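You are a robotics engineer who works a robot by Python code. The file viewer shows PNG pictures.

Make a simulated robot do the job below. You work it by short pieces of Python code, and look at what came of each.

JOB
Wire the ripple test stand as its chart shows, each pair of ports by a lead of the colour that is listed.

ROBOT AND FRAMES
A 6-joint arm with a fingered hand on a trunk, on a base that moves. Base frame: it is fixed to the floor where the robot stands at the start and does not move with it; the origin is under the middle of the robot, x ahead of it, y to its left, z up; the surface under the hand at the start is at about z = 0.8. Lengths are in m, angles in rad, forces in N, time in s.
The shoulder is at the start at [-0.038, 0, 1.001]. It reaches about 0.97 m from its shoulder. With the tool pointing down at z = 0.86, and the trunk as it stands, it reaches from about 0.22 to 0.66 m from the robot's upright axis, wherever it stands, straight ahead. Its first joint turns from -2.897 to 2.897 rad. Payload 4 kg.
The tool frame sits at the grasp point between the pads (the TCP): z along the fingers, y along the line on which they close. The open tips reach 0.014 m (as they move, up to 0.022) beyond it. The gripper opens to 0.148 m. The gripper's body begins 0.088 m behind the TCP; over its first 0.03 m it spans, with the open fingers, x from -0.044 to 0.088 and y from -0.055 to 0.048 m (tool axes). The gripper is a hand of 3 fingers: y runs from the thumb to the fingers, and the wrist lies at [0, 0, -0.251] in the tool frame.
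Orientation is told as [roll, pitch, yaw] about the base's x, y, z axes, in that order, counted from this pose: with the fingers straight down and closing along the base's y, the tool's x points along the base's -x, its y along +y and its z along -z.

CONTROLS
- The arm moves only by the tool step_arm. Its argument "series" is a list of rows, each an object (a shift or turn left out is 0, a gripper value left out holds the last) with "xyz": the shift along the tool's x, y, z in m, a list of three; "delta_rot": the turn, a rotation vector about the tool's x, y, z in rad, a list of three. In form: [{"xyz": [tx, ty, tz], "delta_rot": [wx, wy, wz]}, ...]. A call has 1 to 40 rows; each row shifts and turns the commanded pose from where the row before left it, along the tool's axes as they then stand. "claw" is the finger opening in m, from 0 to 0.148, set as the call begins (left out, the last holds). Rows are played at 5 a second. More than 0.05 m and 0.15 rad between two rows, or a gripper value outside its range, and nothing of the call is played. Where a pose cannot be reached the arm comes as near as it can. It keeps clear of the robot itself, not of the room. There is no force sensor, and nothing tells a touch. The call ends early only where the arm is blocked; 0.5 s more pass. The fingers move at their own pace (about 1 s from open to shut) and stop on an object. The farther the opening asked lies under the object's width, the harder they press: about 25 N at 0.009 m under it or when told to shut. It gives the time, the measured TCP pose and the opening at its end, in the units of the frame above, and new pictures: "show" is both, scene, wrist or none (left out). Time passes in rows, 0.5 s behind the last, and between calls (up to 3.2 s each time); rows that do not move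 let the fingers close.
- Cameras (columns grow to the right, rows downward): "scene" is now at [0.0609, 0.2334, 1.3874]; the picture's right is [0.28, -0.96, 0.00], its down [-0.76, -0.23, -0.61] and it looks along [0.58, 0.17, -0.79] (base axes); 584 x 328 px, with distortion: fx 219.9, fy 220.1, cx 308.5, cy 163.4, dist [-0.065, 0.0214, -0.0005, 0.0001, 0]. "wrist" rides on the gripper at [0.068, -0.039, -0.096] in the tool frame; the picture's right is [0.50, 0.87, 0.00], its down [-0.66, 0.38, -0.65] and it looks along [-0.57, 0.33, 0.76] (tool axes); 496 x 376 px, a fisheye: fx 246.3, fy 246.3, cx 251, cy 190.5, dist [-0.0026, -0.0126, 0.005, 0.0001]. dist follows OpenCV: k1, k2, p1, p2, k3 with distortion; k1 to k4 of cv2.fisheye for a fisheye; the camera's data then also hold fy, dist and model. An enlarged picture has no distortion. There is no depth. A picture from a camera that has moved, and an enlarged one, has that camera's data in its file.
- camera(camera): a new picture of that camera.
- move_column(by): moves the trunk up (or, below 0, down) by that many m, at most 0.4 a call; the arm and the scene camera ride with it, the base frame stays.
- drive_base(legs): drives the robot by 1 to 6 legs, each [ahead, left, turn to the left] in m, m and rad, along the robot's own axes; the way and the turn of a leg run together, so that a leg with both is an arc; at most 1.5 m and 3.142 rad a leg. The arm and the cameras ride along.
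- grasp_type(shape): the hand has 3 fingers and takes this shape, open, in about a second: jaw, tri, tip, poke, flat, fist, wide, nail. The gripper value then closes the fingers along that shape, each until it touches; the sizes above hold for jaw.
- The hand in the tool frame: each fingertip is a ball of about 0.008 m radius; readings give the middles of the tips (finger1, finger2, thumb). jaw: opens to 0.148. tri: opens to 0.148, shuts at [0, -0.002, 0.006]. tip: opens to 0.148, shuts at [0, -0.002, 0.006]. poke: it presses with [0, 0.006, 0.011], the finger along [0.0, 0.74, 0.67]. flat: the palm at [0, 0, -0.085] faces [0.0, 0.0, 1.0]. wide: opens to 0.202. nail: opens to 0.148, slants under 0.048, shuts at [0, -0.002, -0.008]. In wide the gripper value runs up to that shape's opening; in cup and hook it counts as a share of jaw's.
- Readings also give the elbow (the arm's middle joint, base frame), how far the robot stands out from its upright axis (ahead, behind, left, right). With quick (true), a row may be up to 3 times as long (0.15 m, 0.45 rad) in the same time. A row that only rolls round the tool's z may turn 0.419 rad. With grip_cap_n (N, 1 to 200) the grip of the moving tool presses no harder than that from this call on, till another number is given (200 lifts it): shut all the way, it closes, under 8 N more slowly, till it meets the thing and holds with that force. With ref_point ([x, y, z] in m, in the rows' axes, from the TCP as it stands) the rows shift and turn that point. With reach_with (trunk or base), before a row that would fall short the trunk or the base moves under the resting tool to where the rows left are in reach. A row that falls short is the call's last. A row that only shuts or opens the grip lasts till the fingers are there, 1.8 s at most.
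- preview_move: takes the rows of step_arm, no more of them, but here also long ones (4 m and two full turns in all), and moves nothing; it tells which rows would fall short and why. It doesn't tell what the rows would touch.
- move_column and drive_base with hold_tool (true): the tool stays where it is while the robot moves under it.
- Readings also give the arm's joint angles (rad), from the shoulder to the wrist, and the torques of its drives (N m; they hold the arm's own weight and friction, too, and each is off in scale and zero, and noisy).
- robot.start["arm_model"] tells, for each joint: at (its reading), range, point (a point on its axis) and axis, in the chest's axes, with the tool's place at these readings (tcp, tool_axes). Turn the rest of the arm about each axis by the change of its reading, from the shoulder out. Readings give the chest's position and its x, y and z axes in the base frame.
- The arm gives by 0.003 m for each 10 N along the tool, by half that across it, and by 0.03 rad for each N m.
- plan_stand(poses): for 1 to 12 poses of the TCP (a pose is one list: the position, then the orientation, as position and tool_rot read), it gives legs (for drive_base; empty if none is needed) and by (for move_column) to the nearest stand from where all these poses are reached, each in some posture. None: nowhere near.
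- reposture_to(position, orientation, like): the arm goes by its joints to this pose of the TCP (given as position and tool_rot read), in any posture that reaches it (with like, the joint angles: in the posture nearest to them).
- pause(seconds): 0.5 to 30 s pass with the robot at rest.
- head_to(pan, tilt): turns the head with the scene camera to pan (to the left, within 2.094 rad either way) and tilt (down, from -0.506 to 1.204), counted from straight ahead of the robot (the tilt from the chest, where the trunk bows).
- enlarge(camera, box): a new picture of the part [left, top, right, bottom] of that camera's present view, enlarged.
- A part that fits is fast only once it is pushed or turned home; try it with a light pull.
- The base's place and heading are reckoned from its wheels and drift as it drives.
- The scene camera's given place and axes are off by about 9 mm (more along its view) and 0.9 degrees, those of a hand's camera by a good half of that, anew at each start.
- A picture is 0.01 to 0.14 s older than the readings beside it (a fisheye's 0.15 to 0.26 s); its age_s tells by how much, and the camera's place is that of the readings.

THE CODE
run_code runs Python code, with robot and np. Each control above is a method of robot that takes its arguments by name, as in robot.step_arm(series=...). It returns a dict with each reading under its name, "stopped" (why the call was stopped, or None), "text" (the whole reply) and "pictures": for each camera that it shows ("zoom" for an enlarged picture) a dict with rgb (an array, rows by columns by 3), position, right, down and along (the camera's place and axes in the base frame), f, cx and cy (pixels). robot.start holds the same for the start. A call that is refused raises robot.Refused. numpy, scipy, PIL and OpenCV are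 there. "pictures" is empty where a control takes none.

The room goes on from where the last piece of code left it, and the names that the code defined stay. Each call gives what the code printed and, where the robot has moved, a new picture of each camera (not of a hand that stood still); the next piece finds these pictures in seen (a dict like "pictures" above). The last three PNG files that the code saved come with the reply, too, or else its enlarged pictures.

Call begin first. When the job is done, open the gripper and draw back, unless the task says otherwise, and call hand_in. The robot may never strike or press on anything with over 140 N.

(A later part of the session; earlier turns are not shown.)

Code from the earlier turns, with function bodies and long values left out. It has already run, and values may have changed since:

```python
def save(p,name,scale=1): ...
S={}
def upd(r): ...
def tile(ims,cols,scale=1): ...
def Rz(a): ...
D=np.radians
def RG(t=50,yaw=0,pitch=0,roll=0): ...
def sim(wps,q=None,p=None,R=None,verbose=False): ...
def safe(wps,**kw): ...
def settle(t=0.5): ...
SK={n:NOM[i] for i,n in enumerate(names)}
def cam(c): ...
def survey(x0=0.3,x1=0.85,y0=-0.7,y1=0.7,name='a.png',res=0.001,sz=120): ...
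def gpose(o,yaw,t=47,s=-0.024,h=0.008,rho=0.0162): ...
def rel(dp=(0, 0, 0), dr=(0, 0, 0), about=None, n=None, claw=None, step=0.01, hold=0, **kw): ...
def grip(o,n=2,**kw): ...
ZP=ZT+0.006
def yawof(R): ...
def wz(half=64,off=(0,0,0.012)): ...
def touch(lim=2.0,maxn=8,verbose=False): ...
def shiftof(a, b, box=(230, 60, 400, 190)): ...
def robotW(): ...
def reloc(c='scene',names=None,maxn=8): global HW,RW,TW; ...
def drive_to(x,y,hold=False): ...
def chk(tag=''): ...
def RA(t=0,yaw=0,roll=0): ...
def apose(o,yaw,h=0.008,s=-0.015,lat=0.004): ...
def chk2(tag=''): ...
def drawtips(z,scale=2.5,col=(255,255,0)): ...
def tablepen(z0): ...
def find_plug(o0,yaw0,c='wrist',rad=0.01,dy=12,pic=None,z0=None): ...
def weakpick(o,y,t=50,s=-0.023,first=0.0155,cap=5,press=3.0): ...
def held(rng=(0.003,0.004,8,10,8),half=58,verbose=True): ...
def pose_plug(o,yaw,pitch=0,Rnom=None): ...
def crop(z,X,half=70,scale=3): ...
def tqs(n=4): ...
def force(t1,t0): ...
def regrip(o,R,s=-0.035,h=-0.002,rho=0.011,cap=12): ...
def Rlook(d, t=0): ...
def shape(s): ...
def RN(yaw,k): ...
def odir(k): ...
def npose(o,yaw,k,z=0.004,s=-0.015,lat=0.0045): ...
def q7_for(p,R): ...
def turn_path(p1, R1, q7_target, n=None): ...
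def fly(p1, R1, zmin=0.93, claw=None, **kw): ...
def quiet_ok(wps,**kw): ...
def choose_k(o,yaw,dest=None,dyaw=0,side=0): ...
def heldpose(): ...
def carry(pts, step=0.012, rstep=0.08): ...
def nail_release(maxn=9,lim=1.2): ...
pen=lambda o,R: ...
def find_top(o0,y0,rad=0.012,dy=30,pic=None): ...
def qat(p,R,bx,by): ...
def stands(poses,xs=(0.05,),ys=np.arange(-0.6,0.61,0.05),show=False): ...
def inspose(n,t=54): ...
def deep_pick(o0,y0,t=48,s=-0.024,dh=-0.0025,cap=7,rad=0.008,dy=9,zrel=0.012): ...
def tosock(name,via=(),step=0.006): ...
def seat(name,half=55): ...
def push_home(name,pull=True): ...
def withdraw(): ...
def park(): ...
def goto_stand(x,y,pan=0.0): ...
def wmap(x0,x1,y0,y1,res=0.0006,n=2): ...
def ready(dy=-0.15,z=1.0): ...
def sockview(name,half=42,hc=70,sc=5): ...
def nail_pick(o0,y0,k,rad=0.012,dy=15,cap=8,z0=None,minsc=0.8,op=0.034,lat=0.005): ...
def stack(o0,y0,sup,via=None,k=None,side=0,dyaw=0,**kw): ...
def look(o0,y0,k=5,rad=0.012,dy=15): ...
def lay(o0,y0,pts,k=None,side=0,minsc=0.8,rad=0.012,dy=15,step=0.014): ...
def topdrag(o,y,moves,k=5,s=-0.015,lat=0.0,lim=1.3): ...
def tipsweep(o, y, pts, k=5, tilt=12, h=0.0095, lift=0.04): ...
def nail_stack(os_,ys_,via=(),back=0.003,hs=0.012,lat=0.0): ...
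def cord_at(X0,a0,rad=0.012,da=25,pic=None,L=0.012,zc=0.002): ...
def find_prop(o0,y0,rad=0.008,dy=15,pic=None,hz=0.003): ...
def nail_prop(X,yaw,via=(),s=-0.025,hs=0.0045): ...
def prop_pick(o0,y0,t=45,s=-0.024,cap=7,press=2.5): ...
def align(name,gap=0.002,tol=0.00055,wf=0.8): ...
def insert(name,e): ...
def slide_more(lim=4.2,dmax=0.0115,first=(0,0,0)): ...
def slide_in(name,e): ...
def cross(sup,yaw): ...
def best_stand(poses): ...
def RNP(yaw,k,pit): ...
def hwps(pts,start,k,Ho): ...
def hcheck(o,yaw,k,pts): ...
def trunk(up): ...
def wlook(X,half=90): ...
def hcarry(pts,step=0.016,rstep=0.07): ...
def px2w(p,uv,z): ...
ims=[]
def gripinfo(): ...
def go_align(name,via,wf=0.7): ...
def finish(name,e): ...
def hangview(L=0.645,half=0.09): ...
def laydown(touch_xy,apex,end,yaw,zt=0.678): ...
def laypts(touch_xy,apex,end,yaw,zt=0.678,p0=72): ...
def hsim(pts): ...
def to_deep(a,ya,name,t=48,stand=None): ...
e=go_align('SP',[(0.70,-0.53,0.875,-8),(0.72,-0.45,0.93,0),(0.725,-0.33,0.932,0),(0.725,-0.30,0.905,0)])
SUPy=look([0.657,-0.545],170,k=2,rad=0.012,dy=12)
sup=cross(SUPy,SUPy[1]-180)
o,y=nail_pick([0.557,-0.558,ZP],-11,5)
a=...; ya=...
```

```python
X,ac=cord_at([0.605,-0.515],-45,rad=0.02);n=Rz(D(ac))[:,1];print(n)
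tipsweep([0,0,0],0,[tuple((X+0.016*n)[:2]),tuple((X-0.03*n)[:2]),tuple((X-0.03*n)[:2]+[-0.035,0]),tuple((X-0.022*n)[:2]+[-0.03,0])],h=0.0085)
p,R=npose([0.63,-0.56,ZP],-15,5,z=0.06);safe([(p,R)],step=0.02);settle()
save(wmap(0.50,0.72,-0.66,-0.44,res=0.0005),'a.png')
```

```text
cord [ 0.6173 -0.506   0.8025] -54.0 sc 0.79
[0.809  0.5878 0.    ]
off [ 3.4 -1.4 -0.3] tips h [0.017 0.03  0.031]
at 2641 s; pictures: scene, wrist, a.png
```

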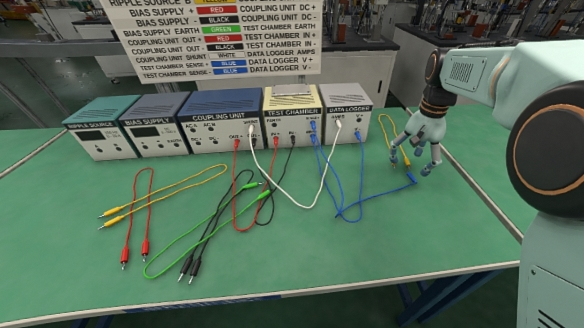

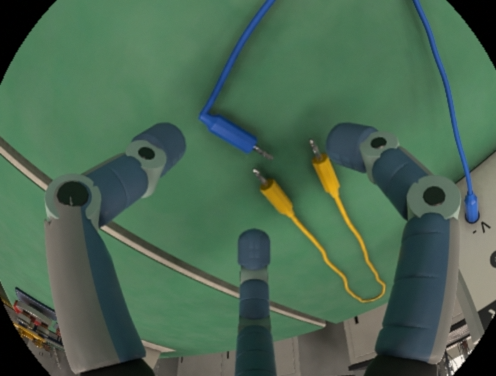

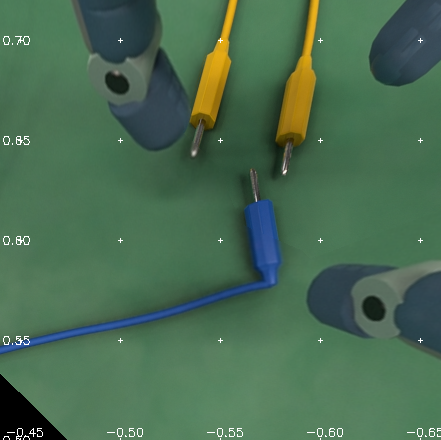

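```python
def stack_try(os_,ys_,via=(),back=0.0,hs=0.012,lat=0.0):
    Rs=Rz(D(ys_));tg=os_-back*Rs[:,0]+lat*Rs[:,1]
    carry(list(via)+[(tg[0],tg[1],hs+0.009,ys_)],step=0.008)
    for i in range(3):
        o,y=heldpose();d=tg-o;d[2]=(ZP+hs+0.0045-o[2]) if i==0 else (ZP+hs+0.002-o[2]) if i==1 else 0
        if i<2 or np.hypot(d[0],d[1])>0.0006: rel(d,step=0.003);settle()
    touch(0.9,maxn=6);o,y=heldpose();print('stack at',o,round(y,1),'target',tg);B=wz(80,(0,0,0.0))
    grip(0.0205,3,grip_cap_n=200);settle();C=wz(80,(0,0,0.0));grip(0.025,3);settle(1);C2=wz(80,(0,0,0.0));S['st']=(o,y)
    save(tile([B,C,C2],3),'a.png',0.8)
def stack_end():
    o,y=S['st'];grip(0.03,3);settle();rel([0,0,0.035],step=0.005);grip(0.075);settle();S.pop('yawu',None)
    a,R,sc=find_top(o,y);save(S['ov'],'b.png',0.6)
    if a[2]<ZP+0.0095 or sc<0.9: raise RuntimeError('not on top')
    return a,yawof(R)
SUPy=look([0.659,-0.542],165,k=2,rad=0.012,dy=12)
sup=cross(SUPy,SUPy[1]-180)
o,y=nail_pick([0.619,-0.568,ZP],8,4,s=-0.012)
stack_try(*sup,via=[(o[0],o[1],0.022,y),(0.67,-0.56,0.023,-10),(sup[0][0]+0.004,sup[0][1]+0.002,0.022,sup[1])],lat=0.0005)
```

```text
look [ 0.6582 -0.5408  0.8065] 165.3 {'sc': np.float64(1.73), 'dz': np.float64(-0.1), 'pitch': np.float64(-0.2)}
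found [ 0.6182 -0.5666  0.8065] 9.4 {'sc': np.float64(1.51), 'dz': np.float64(0.0), 'pitch': np.float64(-0.0)}
touch z -0.0007 o 0.0078 gap 0.0180 [0.0075 0.0091 0.0133]
Traceback (most recent call last):
  File "code181", line 17, in <module>
    o,y=nail_pick([0.619,-0.568,ZP],8,4,s=-0.012)
        ~~~~~~~~~^^^^^^^^^^^^^^^^^^^^^^^^^^^^^^^^
RuntimeError: nail grasp failed
at 2664 s; pictures: scene, wrist, 5101_zoom.png, 5106_zoom.png, 5125_zoom.png
```

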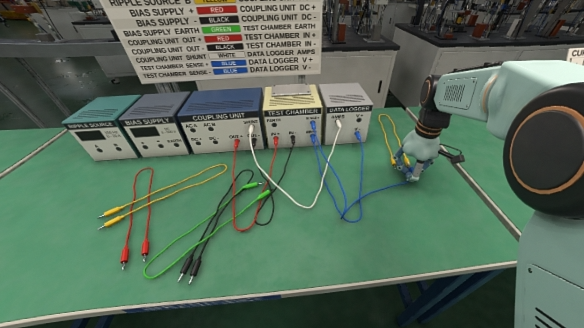

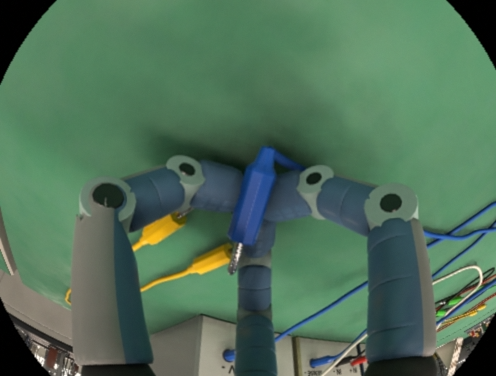

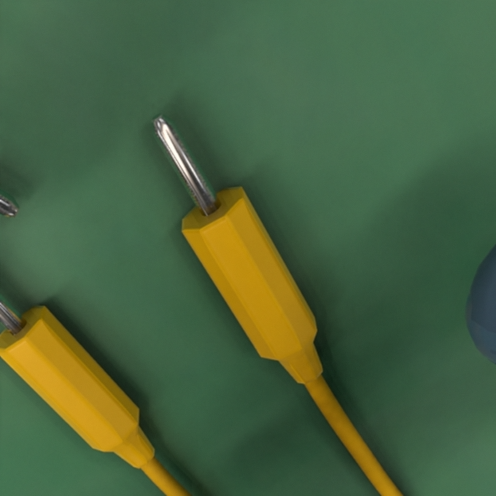

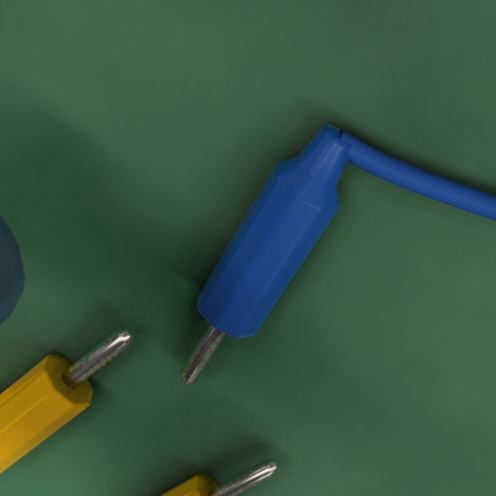

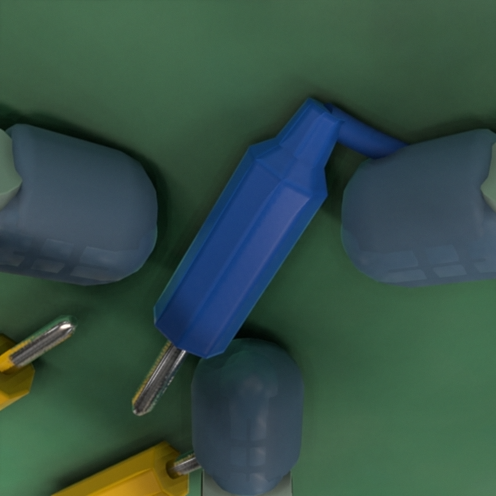

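```python
rel([0,0,-0.0105],step=0.003);settle();grip(0.014,3,grip_cap_n=200);grip(0.02,3);grip(0.028,3);grip(0.036,3);settle();A=wz(90,(0,0,0))
rel([0,0,0.05],step=0.008);grip(0.075);settle()
ob,yb,inf=find_plug([0.618,-0.567],5,rad=0.02,dy=36);print(ob,yb,inf)
save(np.hstack([A['rgb'],wmap(0.52,0.72,-0.66,-0.46,res=0.0004)[:496]]),'a.png',0.8)
```

```text
[ 0.6102 -0.566   0.8065] 13.059921642943703 {'sc': np.float64(1.6), 'dz': np.float64(-0.1), 'pitch': np.float64(0.1)}
at 2674 s; pictures: scene, wrist, a.png
```

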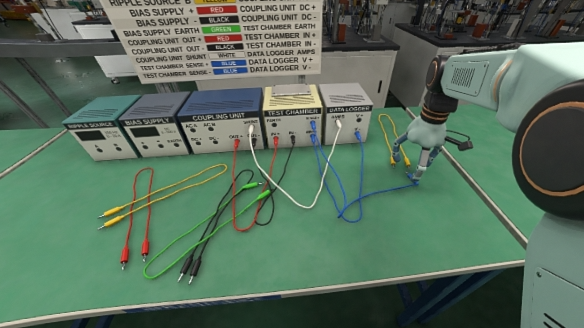

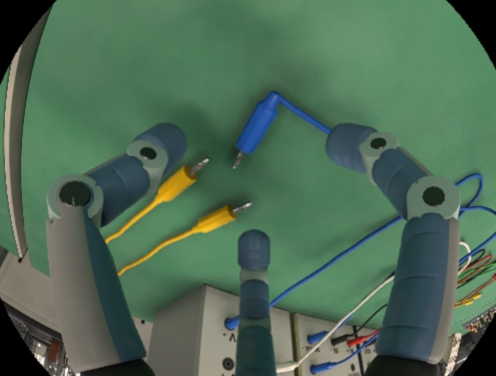

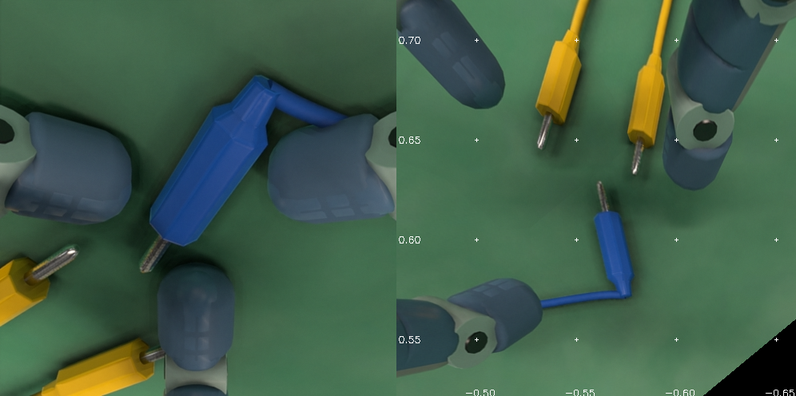

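```python
SUPy=look([0.659,-0.54],165,k=2,rad=0.012,dy=12)
sup=cross(SUPy,SUPy[1]-180)
o,y=nail_pick(ob,yb,5)
stack_try(*sup,via=[(o[0],o[1],0.022,y),(0.67,-0.56,0.023,-10),(sup[0][0]+0.004,sup[0][1]+0.002,0.022,sup[1])],lat=0.0005)
```

```text
look [ 0.6619 -0.5381  0.8065] 163.6 {'sc': np.float64(1.7), 'dz': np.float64(-0.1), 'pitch': np.float64(-0.4)}
found [ 0.611  -0.5658  0.8065] 13.0 {'sc': np.float64(1.58), 'dz': np.float64(0.3), 'pitch': np.float64(-0.0)}
touch z -0.0011 o 0.0133 gap 0.0226 [0.0168 0.0106 0.0124]
carried [ 0.6894 -0.5467  0.8274] o 0.0133 gap 0.0232
stack at [ 0.6903 -0.5449  0.8183] -16.4 target [ 0.6908 -0.5461  0.8065]
at 2713 s; pictures: scene, wrist, a.png
```

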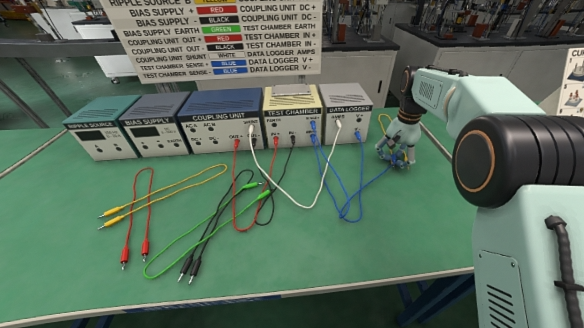

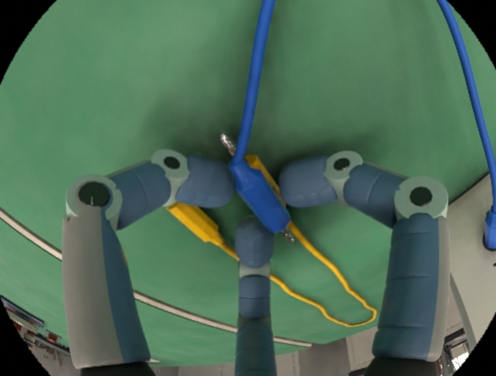

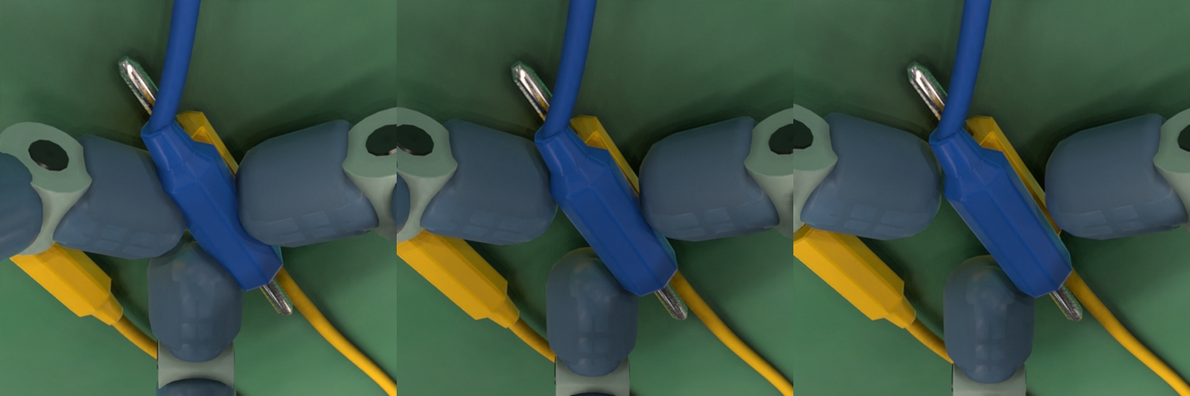

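```python
a,ya=stack_end()
to_deep(a,ya,'VP')
sc=deep_pick(a,ya,dh=-0.004)
e=go_align('VP',[(0.705,-0.53,0.865,-8),(0.72,-0.465,0.897,0)])
```

```text
top [ 0.6911 -0.5464  0.8184] [ -0.6  -0.1 -17. ] sc 1.74
[[1.4, 0.06, -0.1], [1.27, -0.05, -0.6], [1.24, 0.06, -0.05], [1.2, -0.05, -0.65]]
robot [ 0.0525 -0.099   0.0041] [0.538, 0.312, 0.344, 0.26]
reloc ['ACB', 'BE', 'DCP', 'BM', 'TE', 'B', 'A', 'VP'] d mm [ 0.2  0.7 -0. ] yaw -0.0004 rms 0.20 robot [ 0.0524 -0.0999  0.0045]
top [ 0.6903 -0.5454  0.8184] [  0.8  -0.  -17.1] sc 1.77
around z 0.8232 tiph [0.0308 0.0145 0.0146] rho [0.0147 0.0142 0.0152] tz [0.0042 0.0046 0.0038] o 0.0208 tq [-18.09, -5.87] -0.13 tilt 48.1
closed z 0.8226 tiph [0.0292 0.0139 0.0136] rho [0.0133 0.0142 0.0156] tz [0.0041 0.0046 0.0041] o 0.0193 tq [-18.07, -6.21] -0.24 tilt 48.1
held [ 0.6895 -0.5461  0.829 ] [ -0.6   3.7 -18.1] sc 1.57 side s,y,h [-24.4 -11.6  -1.5 -25.2  14.1  -2.8] top [-13.7   1.   13.7] o 0.0162
grip h -2.1 s -24.8
held [ 0.7039 -0.529   0.8676] [-0.7  0.  -7.6] sc 1.60 side s,y,h [-24.7 -11.4  -1.2 -25.4  14.3  -2.5] top [-14.5   0.7  14.1] o 0.0162
held [ 0.7204 -0.4629  0.8961] [-6.1  1.3  1.9] sc 1.59 side s,y,h [-24.1 -11.1  -1.6 -25.3  14.9  -1.2] top [-15.    0.2  14.3] o 0.0162
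held [ 0.739  -0.4514  0.8978] [-5.6  0.2 -1.7] sc 1.46 side s,y,h [-24.5 -10.5  -2.4 -25.3  14.3  -1.4] top [-14.6  -0.5  13.2] o 0.0165
e[-12.4   2.5   3.1] p[-5.9 -7.8] r146 df3.9 py[-0.  0.] | e[-3.4  1.5  2.1] p[-1.  -1.1] r146 df4.6 py[-1.  0.] | e[-1.7  1.4  1.1] p[ 0.1 -0.5] r146 df4.4 py[-1.  0.] 5
at 2760 s; pictures: scene, wrist, b.png, a.png
```

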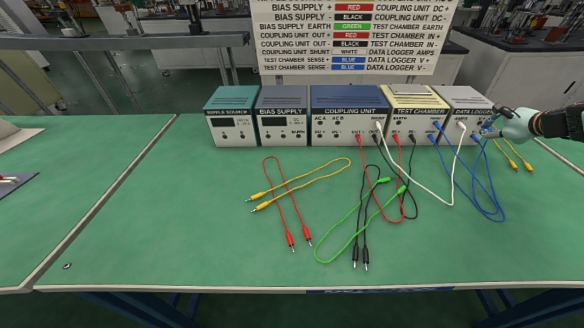

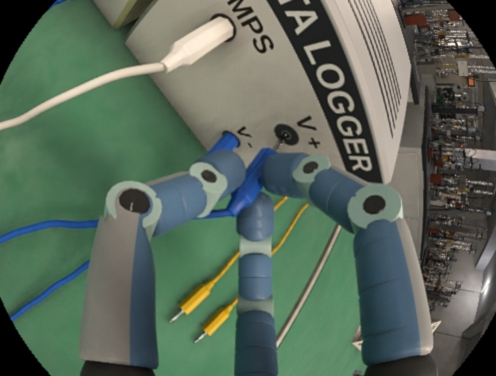

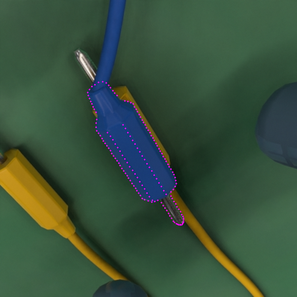

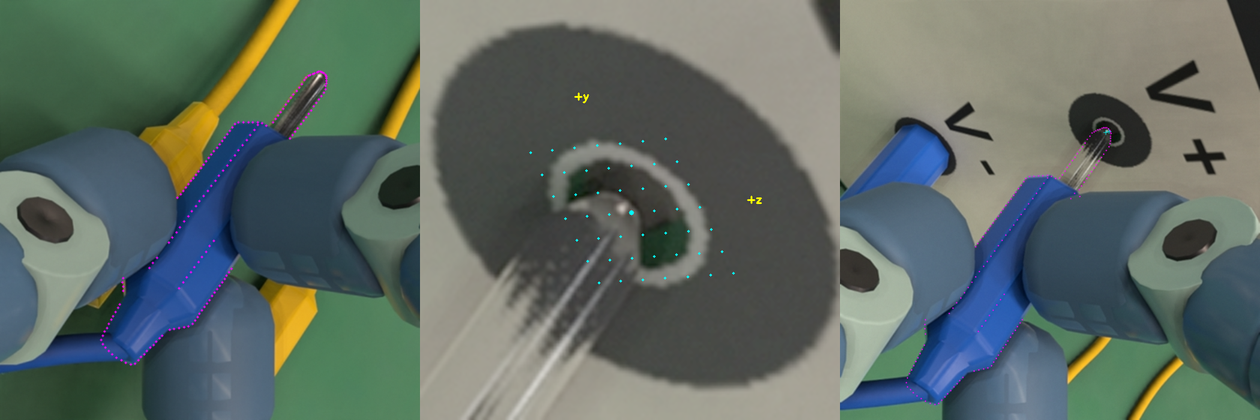

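```python
rel([0,0,0.0007]);settle()
if finish('VP',e):
    ready();goto_stand(0.06,0.15,-0.1);park();survey(0.33,0.86,-0.30,0.66,name='b.png',res=0.0008)
```

```text
-0.1 [-0.4  0.3  0.5] | 0.3 [-0.1 -0.1  0.1] | 2.9 [-0.6  0.3  0.3] | 4.0 [-0.6  0.1  0.1] | 5.5 [ 0.3  0.7 -0. ] | 6.9 [ 3.5 -0.2 -0.7] | 8.4 [ 1.3  0.1 -0.3] | 10.7 [ 1.6  0.1 -0. ] | 10.5 [ 5.2 -0.8 -0.5] | 0.0156
VP gap mm 6.2 lat [-0.1 -0.3] rpy [-2.8 -1.5  1.2] sc 1.69 disc True
regrip [-2.5  0.1 -1.5] 0.0069 [0.0103 0.0102 0.0123] [[-26.0, -0.1, 11.4], [-33.7, -9.2, -0.7], [-34.9, 11.3, -1.3]]
push [(2.3, 8.3), (3.5, 10.5), (5.2, 7.8), (6.3, 7.1), (6.7, 10.7), (8.2, 13.4)]
pull [(7.5, 4.4), (7.2, 2.9), (5.7, 1.6), (5.7, -0.6), (5.2, -3.6)]
VP gap mm -0.0 lat [ 0.  -0.1] rpy [-2.5 -1.   0.6] sc 1.68 disc True
['AMP', 'IM', 'IP', 'OM', 'OP', 'SH', 'SM', 'SP', 'VM', 'VP']
robot [ 0.0618  0.1537 -0.0005] [0.429, 0.311, 0.335, 0.26]
reloc ['B', 'A', 'BM', 'ACA', 'BE', 'ACB', 'DCM', 'TE'] d mm [-0.7 -1.7 -0. ] yaw -0.0035 rms 0.21 robot [0.0624 0.1531 0.003 ]
at 2819 s; pictures: scene, wrist, a.png, b.png
```

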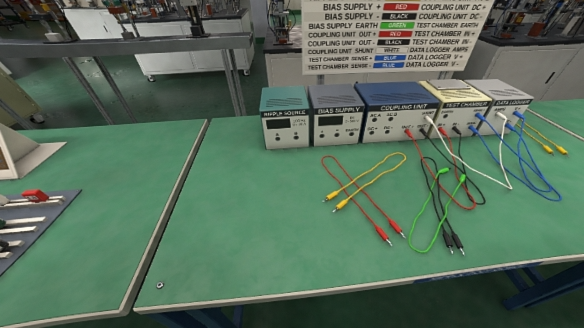

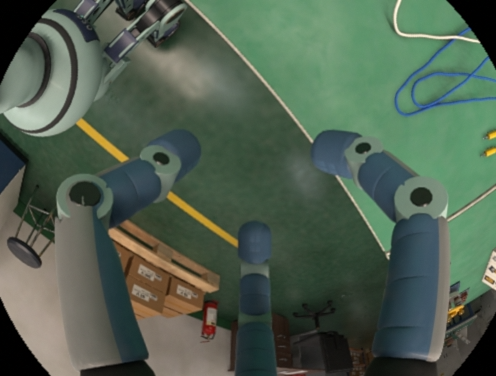

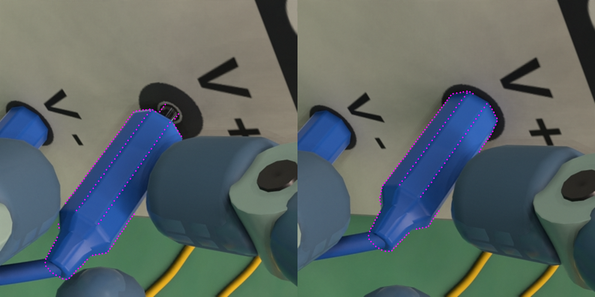

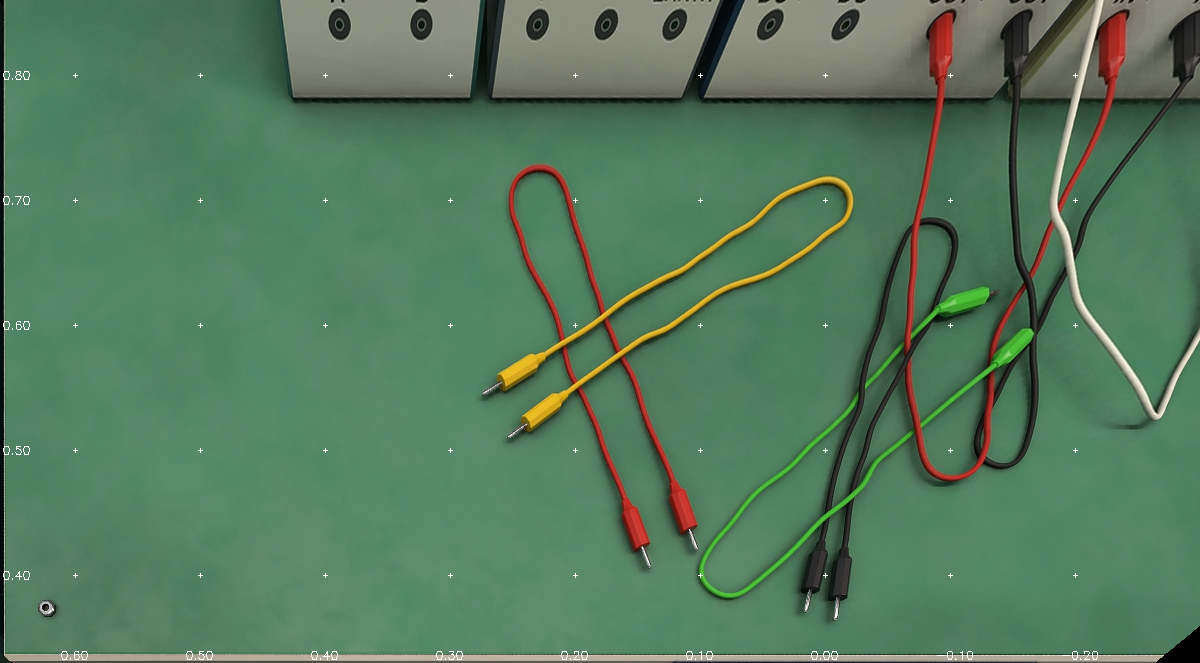

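```python
trunk(True);goto_stand(0.06,0.28,-0.1)
def pick_k(o,yaw,pts,ks):
    best=None
    for k in ks:
        p,R=npose([o[0],o[1],ZP],yaw,k);q,e=q7_for(p,R);Ho=R.T@(np.array([o[0],o[1],ZP])-p)
        import io,contextlib
        with contextlib.redirect_stdout(io.StringIO()): ok,Q=sim(hwps(pts,([o[0],o[1],ZP],yaw,0),k,Ho),q=q,p=p,R=R)
        m=np.abs(Q[:,6]).max();print('k',k,ok,'q7',Q[:,6].min().round(2),Q[:,6].max().round(2),'end',Q[-1,6].round(2),'q6min',Q[:,5].min().round(2))
        if ok and (best is None or m+0.5*abs(Q[-1,6])<best[0]): best=(m+0.5*abs(Q[-1,6]),k)
    return best[1]
P1=[(0.555,0.25,0.03,125),(0.58,0.19,0.18,90,0),(0.62,0.14,0.32,30,10),(0.60,0.19,0.48,-5,45),(0.56,0.24,0.64,-5,68),(0.55,0.28,0.76,0,75)]
k=pick_k([0.551,0.258],125,P1,(0,2,4))
o,y=nail_pick([0.551,0.258,ZP],125,k)
hcarry(P1[:2]);A=wz(110,(0,0,0.01))['rgb'];hcarry(P1[2:],step=0.014);settle(1);save(A,'a.png',0.6)
```

```text
chest [0.0009 0.1518 1.0816]
robot [ 0.0609  0.2773 -0.004 ] [0.431, 0.301, 0.343, 0.26]
reloc ['A', 'B', 'BM', 'ACA', 'BE', 'ACB', 'DCM', 'TE'] d mm [-0.2 -0.5 -0.1] yaw -0.0018 rms 0.15 robot [ 0.0608  0.2765 -0.0023]
k 0 True q7 -1.75 0.59 end 0.58 q6min 0.49
k 2 True q7 0.34 2.68 end 2.67 q6min 0.49
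k 4 False q7 2.43 4.78 end 4.77 q6min 0.49
found [0.5537 0.2599 0.8065] 122.0 {'sc': np.float64(1.9), 'dz': np.float64(0.0), 'pitch': np.float64(0.1)}
touch z -0.0010 o 0.0134 gap 0.0216 [0.0117 0.0146 0.0129]
at [0.579 0.187 0.181] o 0.0128 gap 0.0209
at [0.549 0.282 0.759] o 0.012 gap 0.0216
at 2868 s; pictures: scene, wrist, a.png
```

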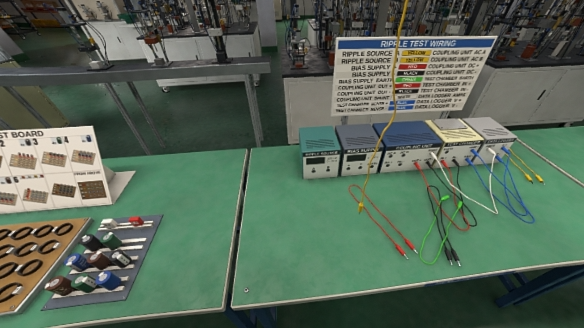

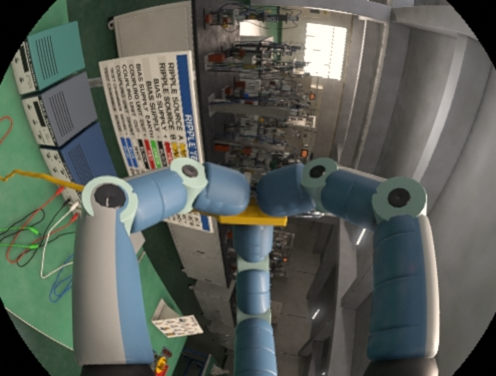

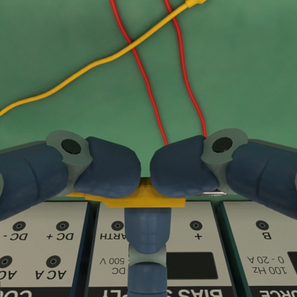

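```python
def laypts(touch_xy,apex,end,yaw,zt=0.675,p0=72):
    t=np.array(touch_xy);ap=np.array(apex);en=np.array(end);rw=robotW()
    f=lambda u:tuple(t+(ap-t)*u);g=lambda u:tuple(ap+(en-ap)*u)
    az=lambda xy:float(np.degrees(np.arctan2(xy[1]-rw[1],xy[0]-rw[0]+0.05)))
    H0=[tuple(t)+(zt+0.025,az(t),p0)]
    A=[tuple(t)+(zt-0.004,az(t),p0),f(0.15)+(zt-0.022,az(f(0.15)),p0-4),f(0.32)+(zt-0.062,az(f(0.32)),p0-10)]
    B=[f(0.7)+(0.505,az(f(0.7)),52),f(0.93)+(0.41,(az(ap)+yaw)/2,40),f(0.97)+(0.34,yaw,30),g(0.25)+(0.27,yaw,20),g(0.54)+(0.19,yaw,12),g(0.83)+(0.1,yaw,4),g(1.0)+(0.03,yaw,0)]
    return H0,A,B
def laydown(touch_xy,apex,end,yaw,**kw):
    H0,A,B=laypts(touch_xy,apex,end,yaw,**kw);assert hsim(H0+A+B)
    hcarry(H0,step=0.007);settle(3);hcarry(A,step=0.005);hcarry(B,step=0.011);hcarry([tuple(end)+(0.006,yaw)],step=0.008)
    o,y=nail_release();o2,y2,inf=find_plug(o,y,rad=0.025,dy=33);print('laid',o2,round(y2,1),inf);return o2,y2
drive_to(0.06,0.38);reloc('scene')
o2,y2=laydown((0.70,0.48),(0.37,0.40),(0.68,0.32),18)
rel([0,0,0.08],step=0.03);park();survey(0.33,0.82,0.0,0.66,res=0.0008)
```

```text
robot [ 0.0618  0.3775 -0.0033] [0.497, 0.301, 0.342, 0.26]
reloc ['A', 'B', 'BM', 'BE', 'ACA', 'ACB', 'DCM', 'TE'] d mm [ 0.3  0.4 -0. ] yaw -0.0004 rms 0.17 robot [ 0.0614  0.3768 -0.0029]
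sim ok True res 0.0 margins [2.6676 0.7977 0.2259 2.5537 1.0528 2.3731] jump 0.08 qend [0.097  0.8314 0.     1.1896 0.0197 0.9543 0.1038]
q6 min 0.5 q7 -0.05 0.63
at [0.7   0.481 0.699] o 0.0124 gap 0.0205
at [0.594 0.456 0.614] o 0.012 gap 0.0217
at [0.68  0.317 0.031] o 0.0121 gap 0.0215
at [0.679 0.32  0.006] o 0.0121 gap 0.0215
set down [0.6795 0.3203 0.8069] 18.0
laid [0.6782 0.3183 0.8065] 16.6 {'sc': np.float64(1.94), 'dz': np.float64(-0.3), 'pitch': np.float64(0.1)}
at 2923 s; pictures: scene, wrist, a.png
```

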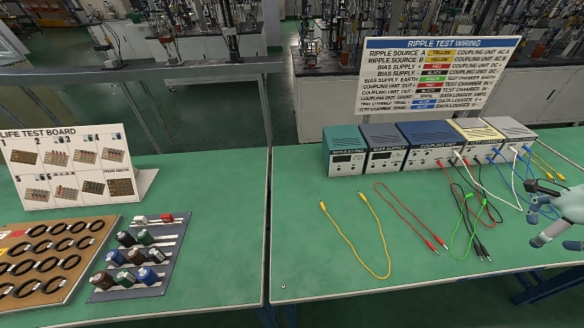

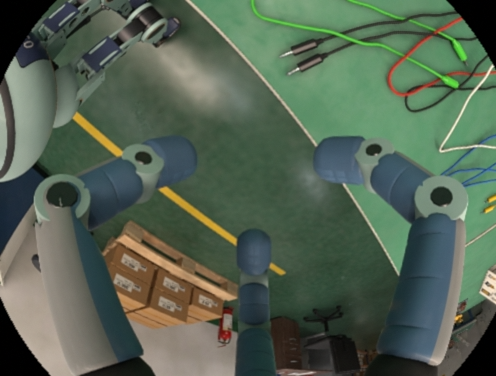

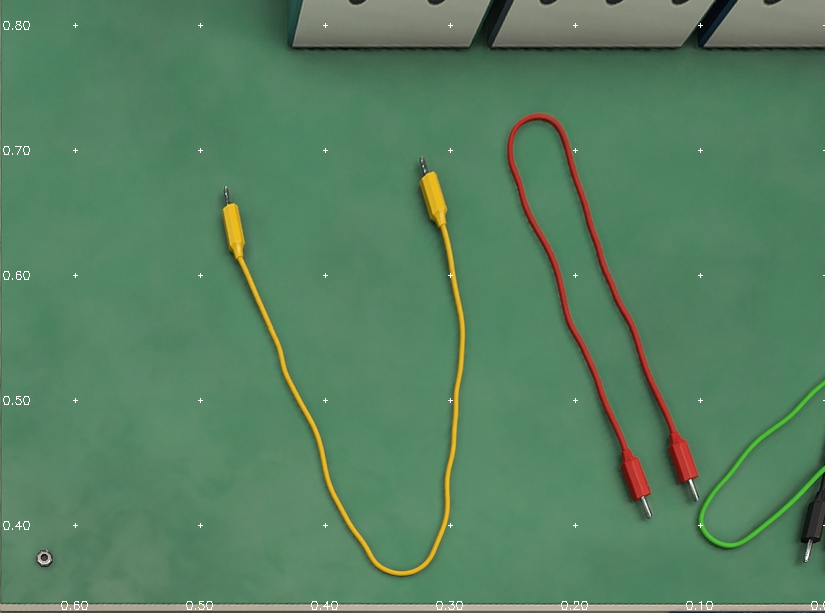

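```python
ready();goto_stand(0.06,0.17,-0.1)
P1=[(0.44,0.11,0.03,-160),(0.50,0.14,0.18,-120,0),(0.60,0.18,0.32,-45,10),(0.56,0.18,0.48,0,45),(0.52,0.17,0.64,0,68),(0.53,0.17,0.76,0,75)]
k=pick_k([0.438,0.109],-160,P1,(5,))
o,y=nail_pick([0.438,0.109,ZP],-160,k)
hcarry(P1[:2]);A=wz(110,(0,0,0.01))['rgb'];hcarry(P1[2:3]);B=wz(110,(0,0,0.01))['rgb'];hcarry(P1[3:],step=0.014);settle(1);save(np.hstack([A,B]),'a.png',0.6)
```

```text
robot [ 0.0589  0.172  -0.0009] [0.438, 0.301, 0.344, 0.26]
reloc ['A', 'B', 'ACA', 'BM', 'BE', 'ACB', 'DCM', 'TE'] d mm [-1.5 -2.3  0. ] yaw -0.0014 rms 0.16 robot [0.0603 0.1732 0.0005]
k 5 True q7 -0.6 2.1 end -0.58 q6min 0.42
found [0.4366 0.1086 0.8065] -160.6 {'sc': np.float64(1.64), 'dz': np.float64(0.1), 'pitch': np.float64(-0.1)}
touch z -0.0009 o 0.0147 gap 0.0224 [0.0156 0.0113 0.0144]
at [0.5   0.137 0.18 ] o 0.0143 gap 0.0223
at [0.6   0.181 0.319] o 0.0142 gap 0.0231
at [0.529 0.171 0.76 ] o 0.0146 gap 0.0205
at 2966 s; pictures: scene, wrist, a.png
```

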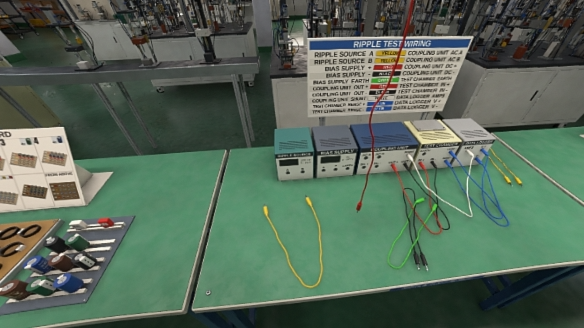

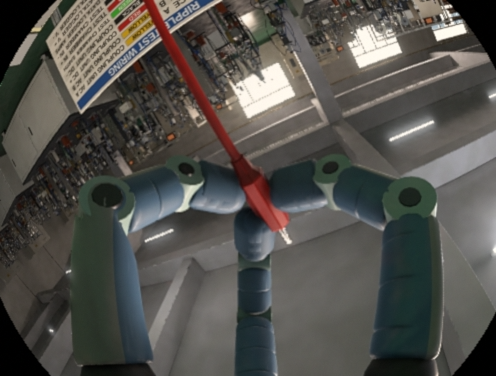

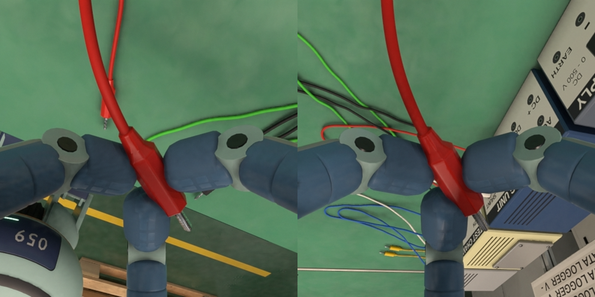

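```python
o2,y2=laydown((0.715,0.15),(0.37,0.20),(0.69,0.235),5)
p,R=npose([0.68,0.17,ZP],0,5,z=0.07);safe([(p,R)],step=0.02);settle()
save(wmap(0.56,0.76,0.05,0.35,res=0.0005),'a.png')
```

```text
sim ok True res 0.0 margins [2.7762 0.7989 0.2163 2.8055 1.0189 2.418 ] jump 0.09 qend [-0.0862  0.8634  0.      1.1235 -0.0172  0.9882 -0.5138]
q6 min 0.51 q7 -0.58 -0.51
at [0.714 0.151 0.698] o 0.014 gap 0.0222
at [0.605 0.166 0.612] o 0.014 gap 0.0220
at [0.689 0.233 0.031] o 0.0139 gap 0.0225
at [0.688 0.235 0.006] o 0.0139 gap 0.0225
set down [0.6881 0.2345 0.8064] 5.4
laid [0.6871 0.2326 0.8065] 3.2 {'sc': np.float64(1.79), 'dz': np.float64(-0.0), 'pitch': np.float64(-0.0)}
at 3015 s; pictures: scene, wrist, a.png
```

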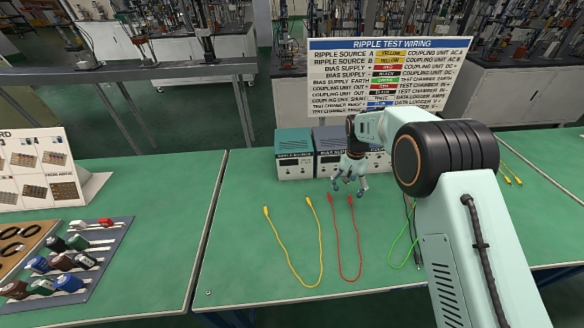

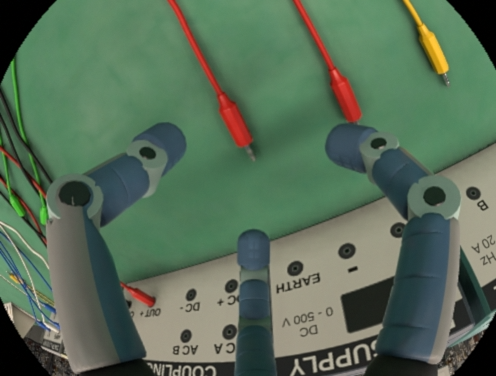

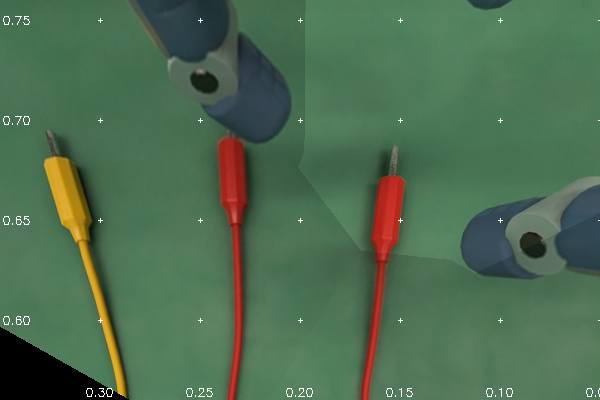

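```python
SUP=look([0.669,0.155],-5,rad=0.01,dy=12)
o,y=nail_pick(o2,y2,5)
stack_try(SUP[0],SUP[1]-2,via=[(o[0],o[1],0.022,y),(SUP[0][0]-0.004,SUP[0][1]-0.015,0.022,-7)],back=0.0)
```

```text
look [0.6692 0.1542 0.8065] -6.8 {'sc': np.float64(1.76), 'dz': np.float64(-0.7), 'pitch': np.float64(0.3)}
found [0.6866 0.2343 0.8065] 3.2 {'sc': np.float64(1.72), 'dz': np.float64(-1.1), 'pitch': np.float64(0.3)}
touch z -0.0010 o 0.0157 gap 0.0225 [0.0152 0.0128 0.0141]
carried [0.6677 0.1554 0.8273] o 0.0157 gap 0.0229
stack at [0.6699 0.1548 0.8163] -8.9 target [0.6692 0.1542 0.8065]
at 3049 s; pictures: scene, wrist, a.png
```

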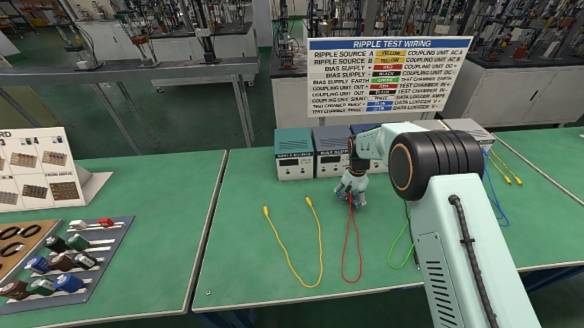

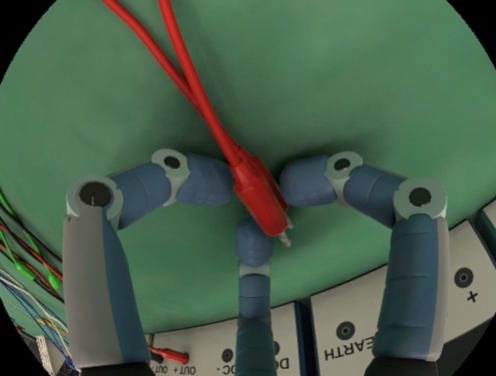

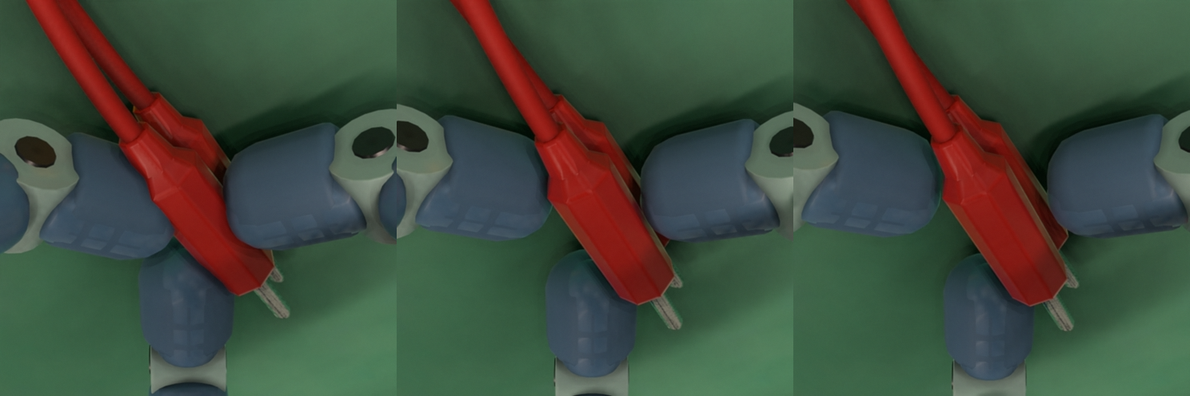

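```python
a,ya=stack_end()
to_deep(a,ya,'DCP')
sc=deep_pick(a,ya,dh=-0.004)
e=go_align('DCP',[(0.69,0.13,0.848,-8),(0.72,0.08,0.848,0)])
```

```text
top [0.6703 0.1525 0.8176] [ -9.    0.1 -12.7] sc 1.51
chest [0.0149 0.171  0.8822]
[[1.37, 0.0, -0.25], [1.32, -0.05, -0.15], [1.21, 0.06, 0.5], [1.15, 0.0, -0.2]]
robot [ 0.0064 -0.2558 -0.0055] [0.532, 0.311, 0.343, 0.26]
reloc ['ACB', 'ACA', 'DCM', 'BE', 'BM', 'B', 'A'] d mm [ 3.4 -7.7 -0. ] yaw -0.0066 rms 0.29 robot [ 0.0057 -0.2533  0.0011]
top [0.6677 0.1523 0.8185] [ -0.9   0.6 -13.1] sc 1.51
around z 0.8242 tiph [0.0306 0.0154 0.0144] rho [0.0137 0.0131 0.0153] tz [0.0049 0.0054 0.0053] o 0.0187 tq [-21.64, -6.79] -0.2 tilt 47.9
closed z 0.8246 tiph [0.0299 0.0149 0.0152] rho [0.0125 0.0138 0.0146] tz [0.0052 0.005  0.0055] o 0.0172 tq [-20.77, -6.45] -0.15 tilt 48.0
held [0.6689 0.15   0.8292] [  3.3   5.1 -14.3] sc 1.69 side s,y,h [-25.  -10.5  -2.3 -24.7  13.7  -3.3] top [-12.5   2.4  13.4] o 0.0167
grip h -2.7 s -24.8
held [0.6902 0.1307 0.8467] [ 2.5  0.2 -8.2] sc 1.76 side s,y,h [-25.1 -10.3  -2.3 -24.9  13.9  -3.1] top [-12.9   2.4  13.7] o 0.0164
held [0.7191 0.0796 0.848 ] [ 1.7  0.4 -0.6] sc 1.68 side s,y,h [-25.  -10.4  -2.5 -24.9  13.8  -3.1] top [-12.9   2.2  13.7] o 0.0164
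held [0.7396 0.0719 0.8464] [2.8 0.5 0.7] sc 1.55 side s,y,h [-25.1 -10.4  -2.3 -24.9  13.8  -3.3] top [-13.1   2.4  13.8] o 0.0164
e[-12.2   2.1   2.1] p[-5.8 -7.9] r147 df4.0 py[-1.  0.] | e[-2.1  1.2  1.3] p[-0.2 -0.6] r148 df5.2 py[-1.  1.] | e[-2.   1.3  2. ] p[-0.1  0.2] r147 df4.2 py[-1.  1.] 6
at 3106 s; pictures: scene, wrist, b.png, a.png
```

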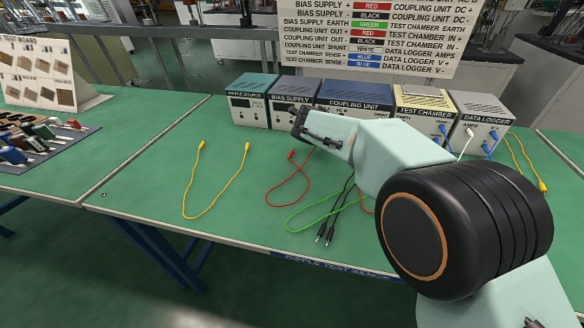

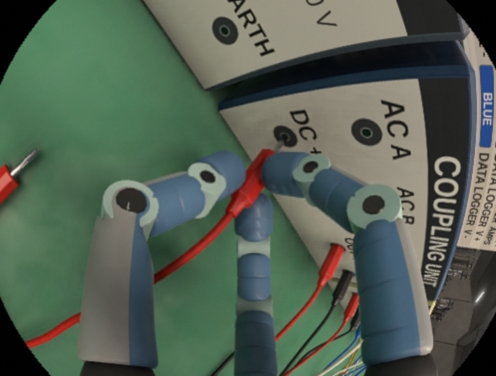

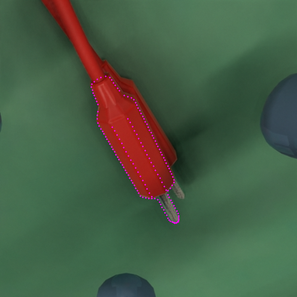

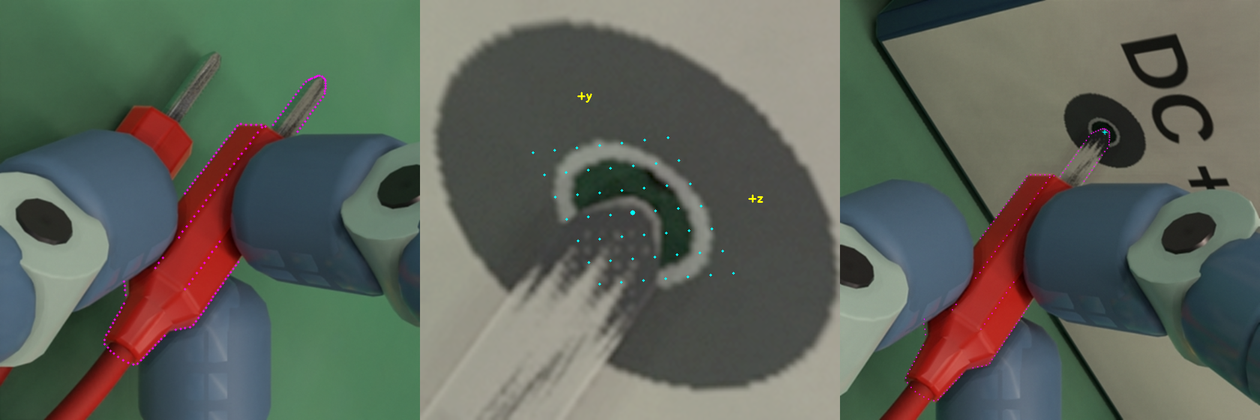

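```python
if finish('DCP',e):
    ready();goto_stand(0.06,0.22,-0.1);park();survey(0.33,0.86,-0.22,0.55,name='b.png',res=0.001)
```

```text
-0.1 [ 0.1  0.2 -0. ] | 1.2 [0.2 0.1 0.2] | 0.8 [-0.2 -0.1  0. ] | 3.1 [ 0.3 -0.1 -0. ] | 4.5 [ 1.2 -0.4  0.5] | 6.5 [ 1.3 -0.2  0.1] | 6.7 [ 2.6 -0.5  0.4] | 9.9 [ 1.8 -0.3  0.7] | 11.1 [ 2.2 -0.3  0.7] | 12.2 [ 3.1 -0.7  0.6] | 0.0167
DCP gap mm 5.4 lat [-0.4 -0.3] rpy [ 2.4 -1.7  1.6] sc 1.63 disc True
regrip [-1.7 -2.3 -0.7] 0.0115 [0.0105 0.0084 0.0153] [[-25.6, -0.3, 12.2], [-33.7, -9.4, 0.9], [-36.6, 11.2, -2.9]]
push [(2.3, 8.5), (3.2, 9.5), (4.7, 7.1), (6.1, 6.8), (7.6, 9.7), (7.9, 13.4)]
pull [(7.1, 4.7), (5.7, 4.2), (5.5, -1.0), (5.4, -3.3)]
DCP gap mm -0.1 lat [-0.1 -0. ] rpy [-5.1 -0.2  0.1] sc 1.68 disc True
['AMP', 'DCP', 'IM', 'IP', 'OM', 'OP', 'SH', 'SM', 'SP', 'VM', 'VP']
robot [ 0.057   0.2195 -0.0139] [0.434, 0.311, 0.343, 0.26]
reloc ['A', 'B', 'BP', 'BM', 'ACA', 'ACB', 'DCM', 'TE'] d mm [-1.5 -0.9 -0. ] yaw -0.0055 rms 0.19 robot [ 0.058   0.2163 -0.0084]
at 3169 s; pictures: scene, wrist, a.png, b.png
```

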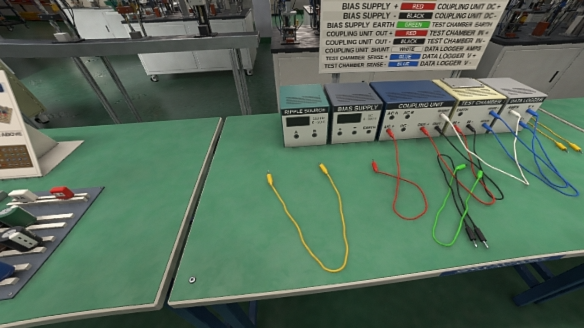

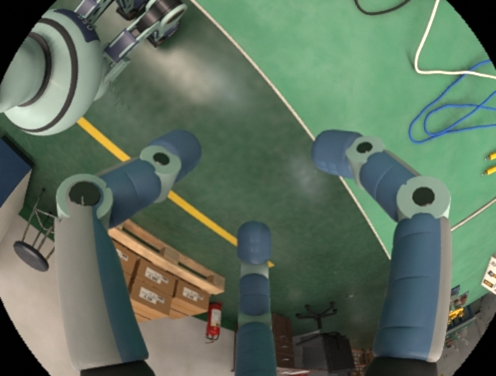

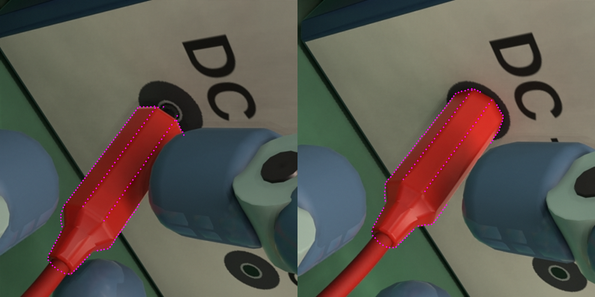

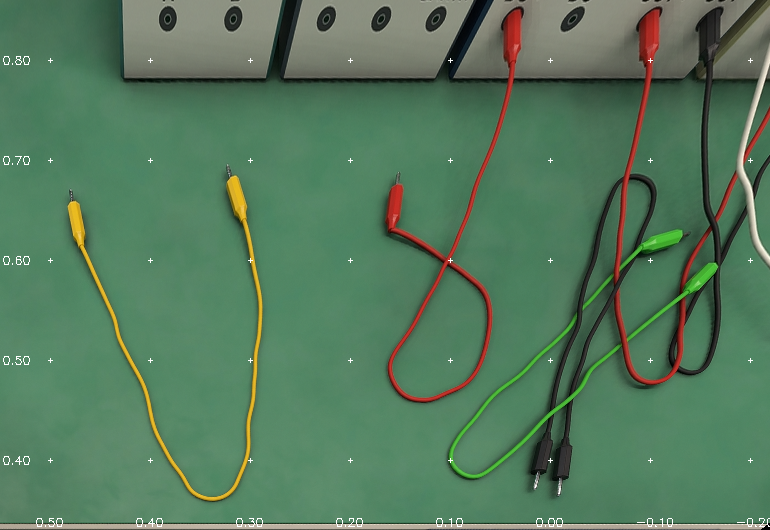

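```python
ready();SUP=look([0.678,0.318],17,rad=0.01,dy=12)
o,y=nail_pick([0.671,0.153,ZP],-5,5)
box=[300,120,460,240];ims=[]
hcarry([(o[0],o[1],0.025,y),(0.655,0.25,0.06,15),(0.61,0.42,0.11,35)],step=0.012);ims.append(cam('wrist')['rgb'])
hcarry([(0.575,0.55,0.12,45)],step=0.01);ims.append(cam('wrist')['rgb'])
hcarry([(0.64,0.42,0.07,35),(0.675,0.33,0.035,25)],step=0.01);ims.append(cam('wrist')['rgb']);save(tile(ims,3),'a.png')
```

```text
look [0.6777 0.3189 0.8065] 17.1 {'sc': np.float64(1.7), 'dz': np.float64(-0.0), 'pitch': np.float64(0.2)}
found [0.6697 0.1542 0.8065] -7.2 {'sc': np.float64(1.76), 'dz': np.float64(-0.1), 'pitch': np.float64(-0.1)}
touch z -0.0005 o 0.0001 gap 0.0191 [0.0175 0.0066 0.0071]
Traceback (most recent call last):
  File "code193", line 2, in <module>
    o,y=nail_pick([0.671,0.153,ZP],-5,5)
        ~~~~~~~~~^^^^^^^^^^^^^^^^^^^^^^^
RuntimeError: nail grasp failed
at 3195 s; pictures: scene, wrist, 5991_zoom.png, 5996_zoom.png, 6015_zoom.png
```

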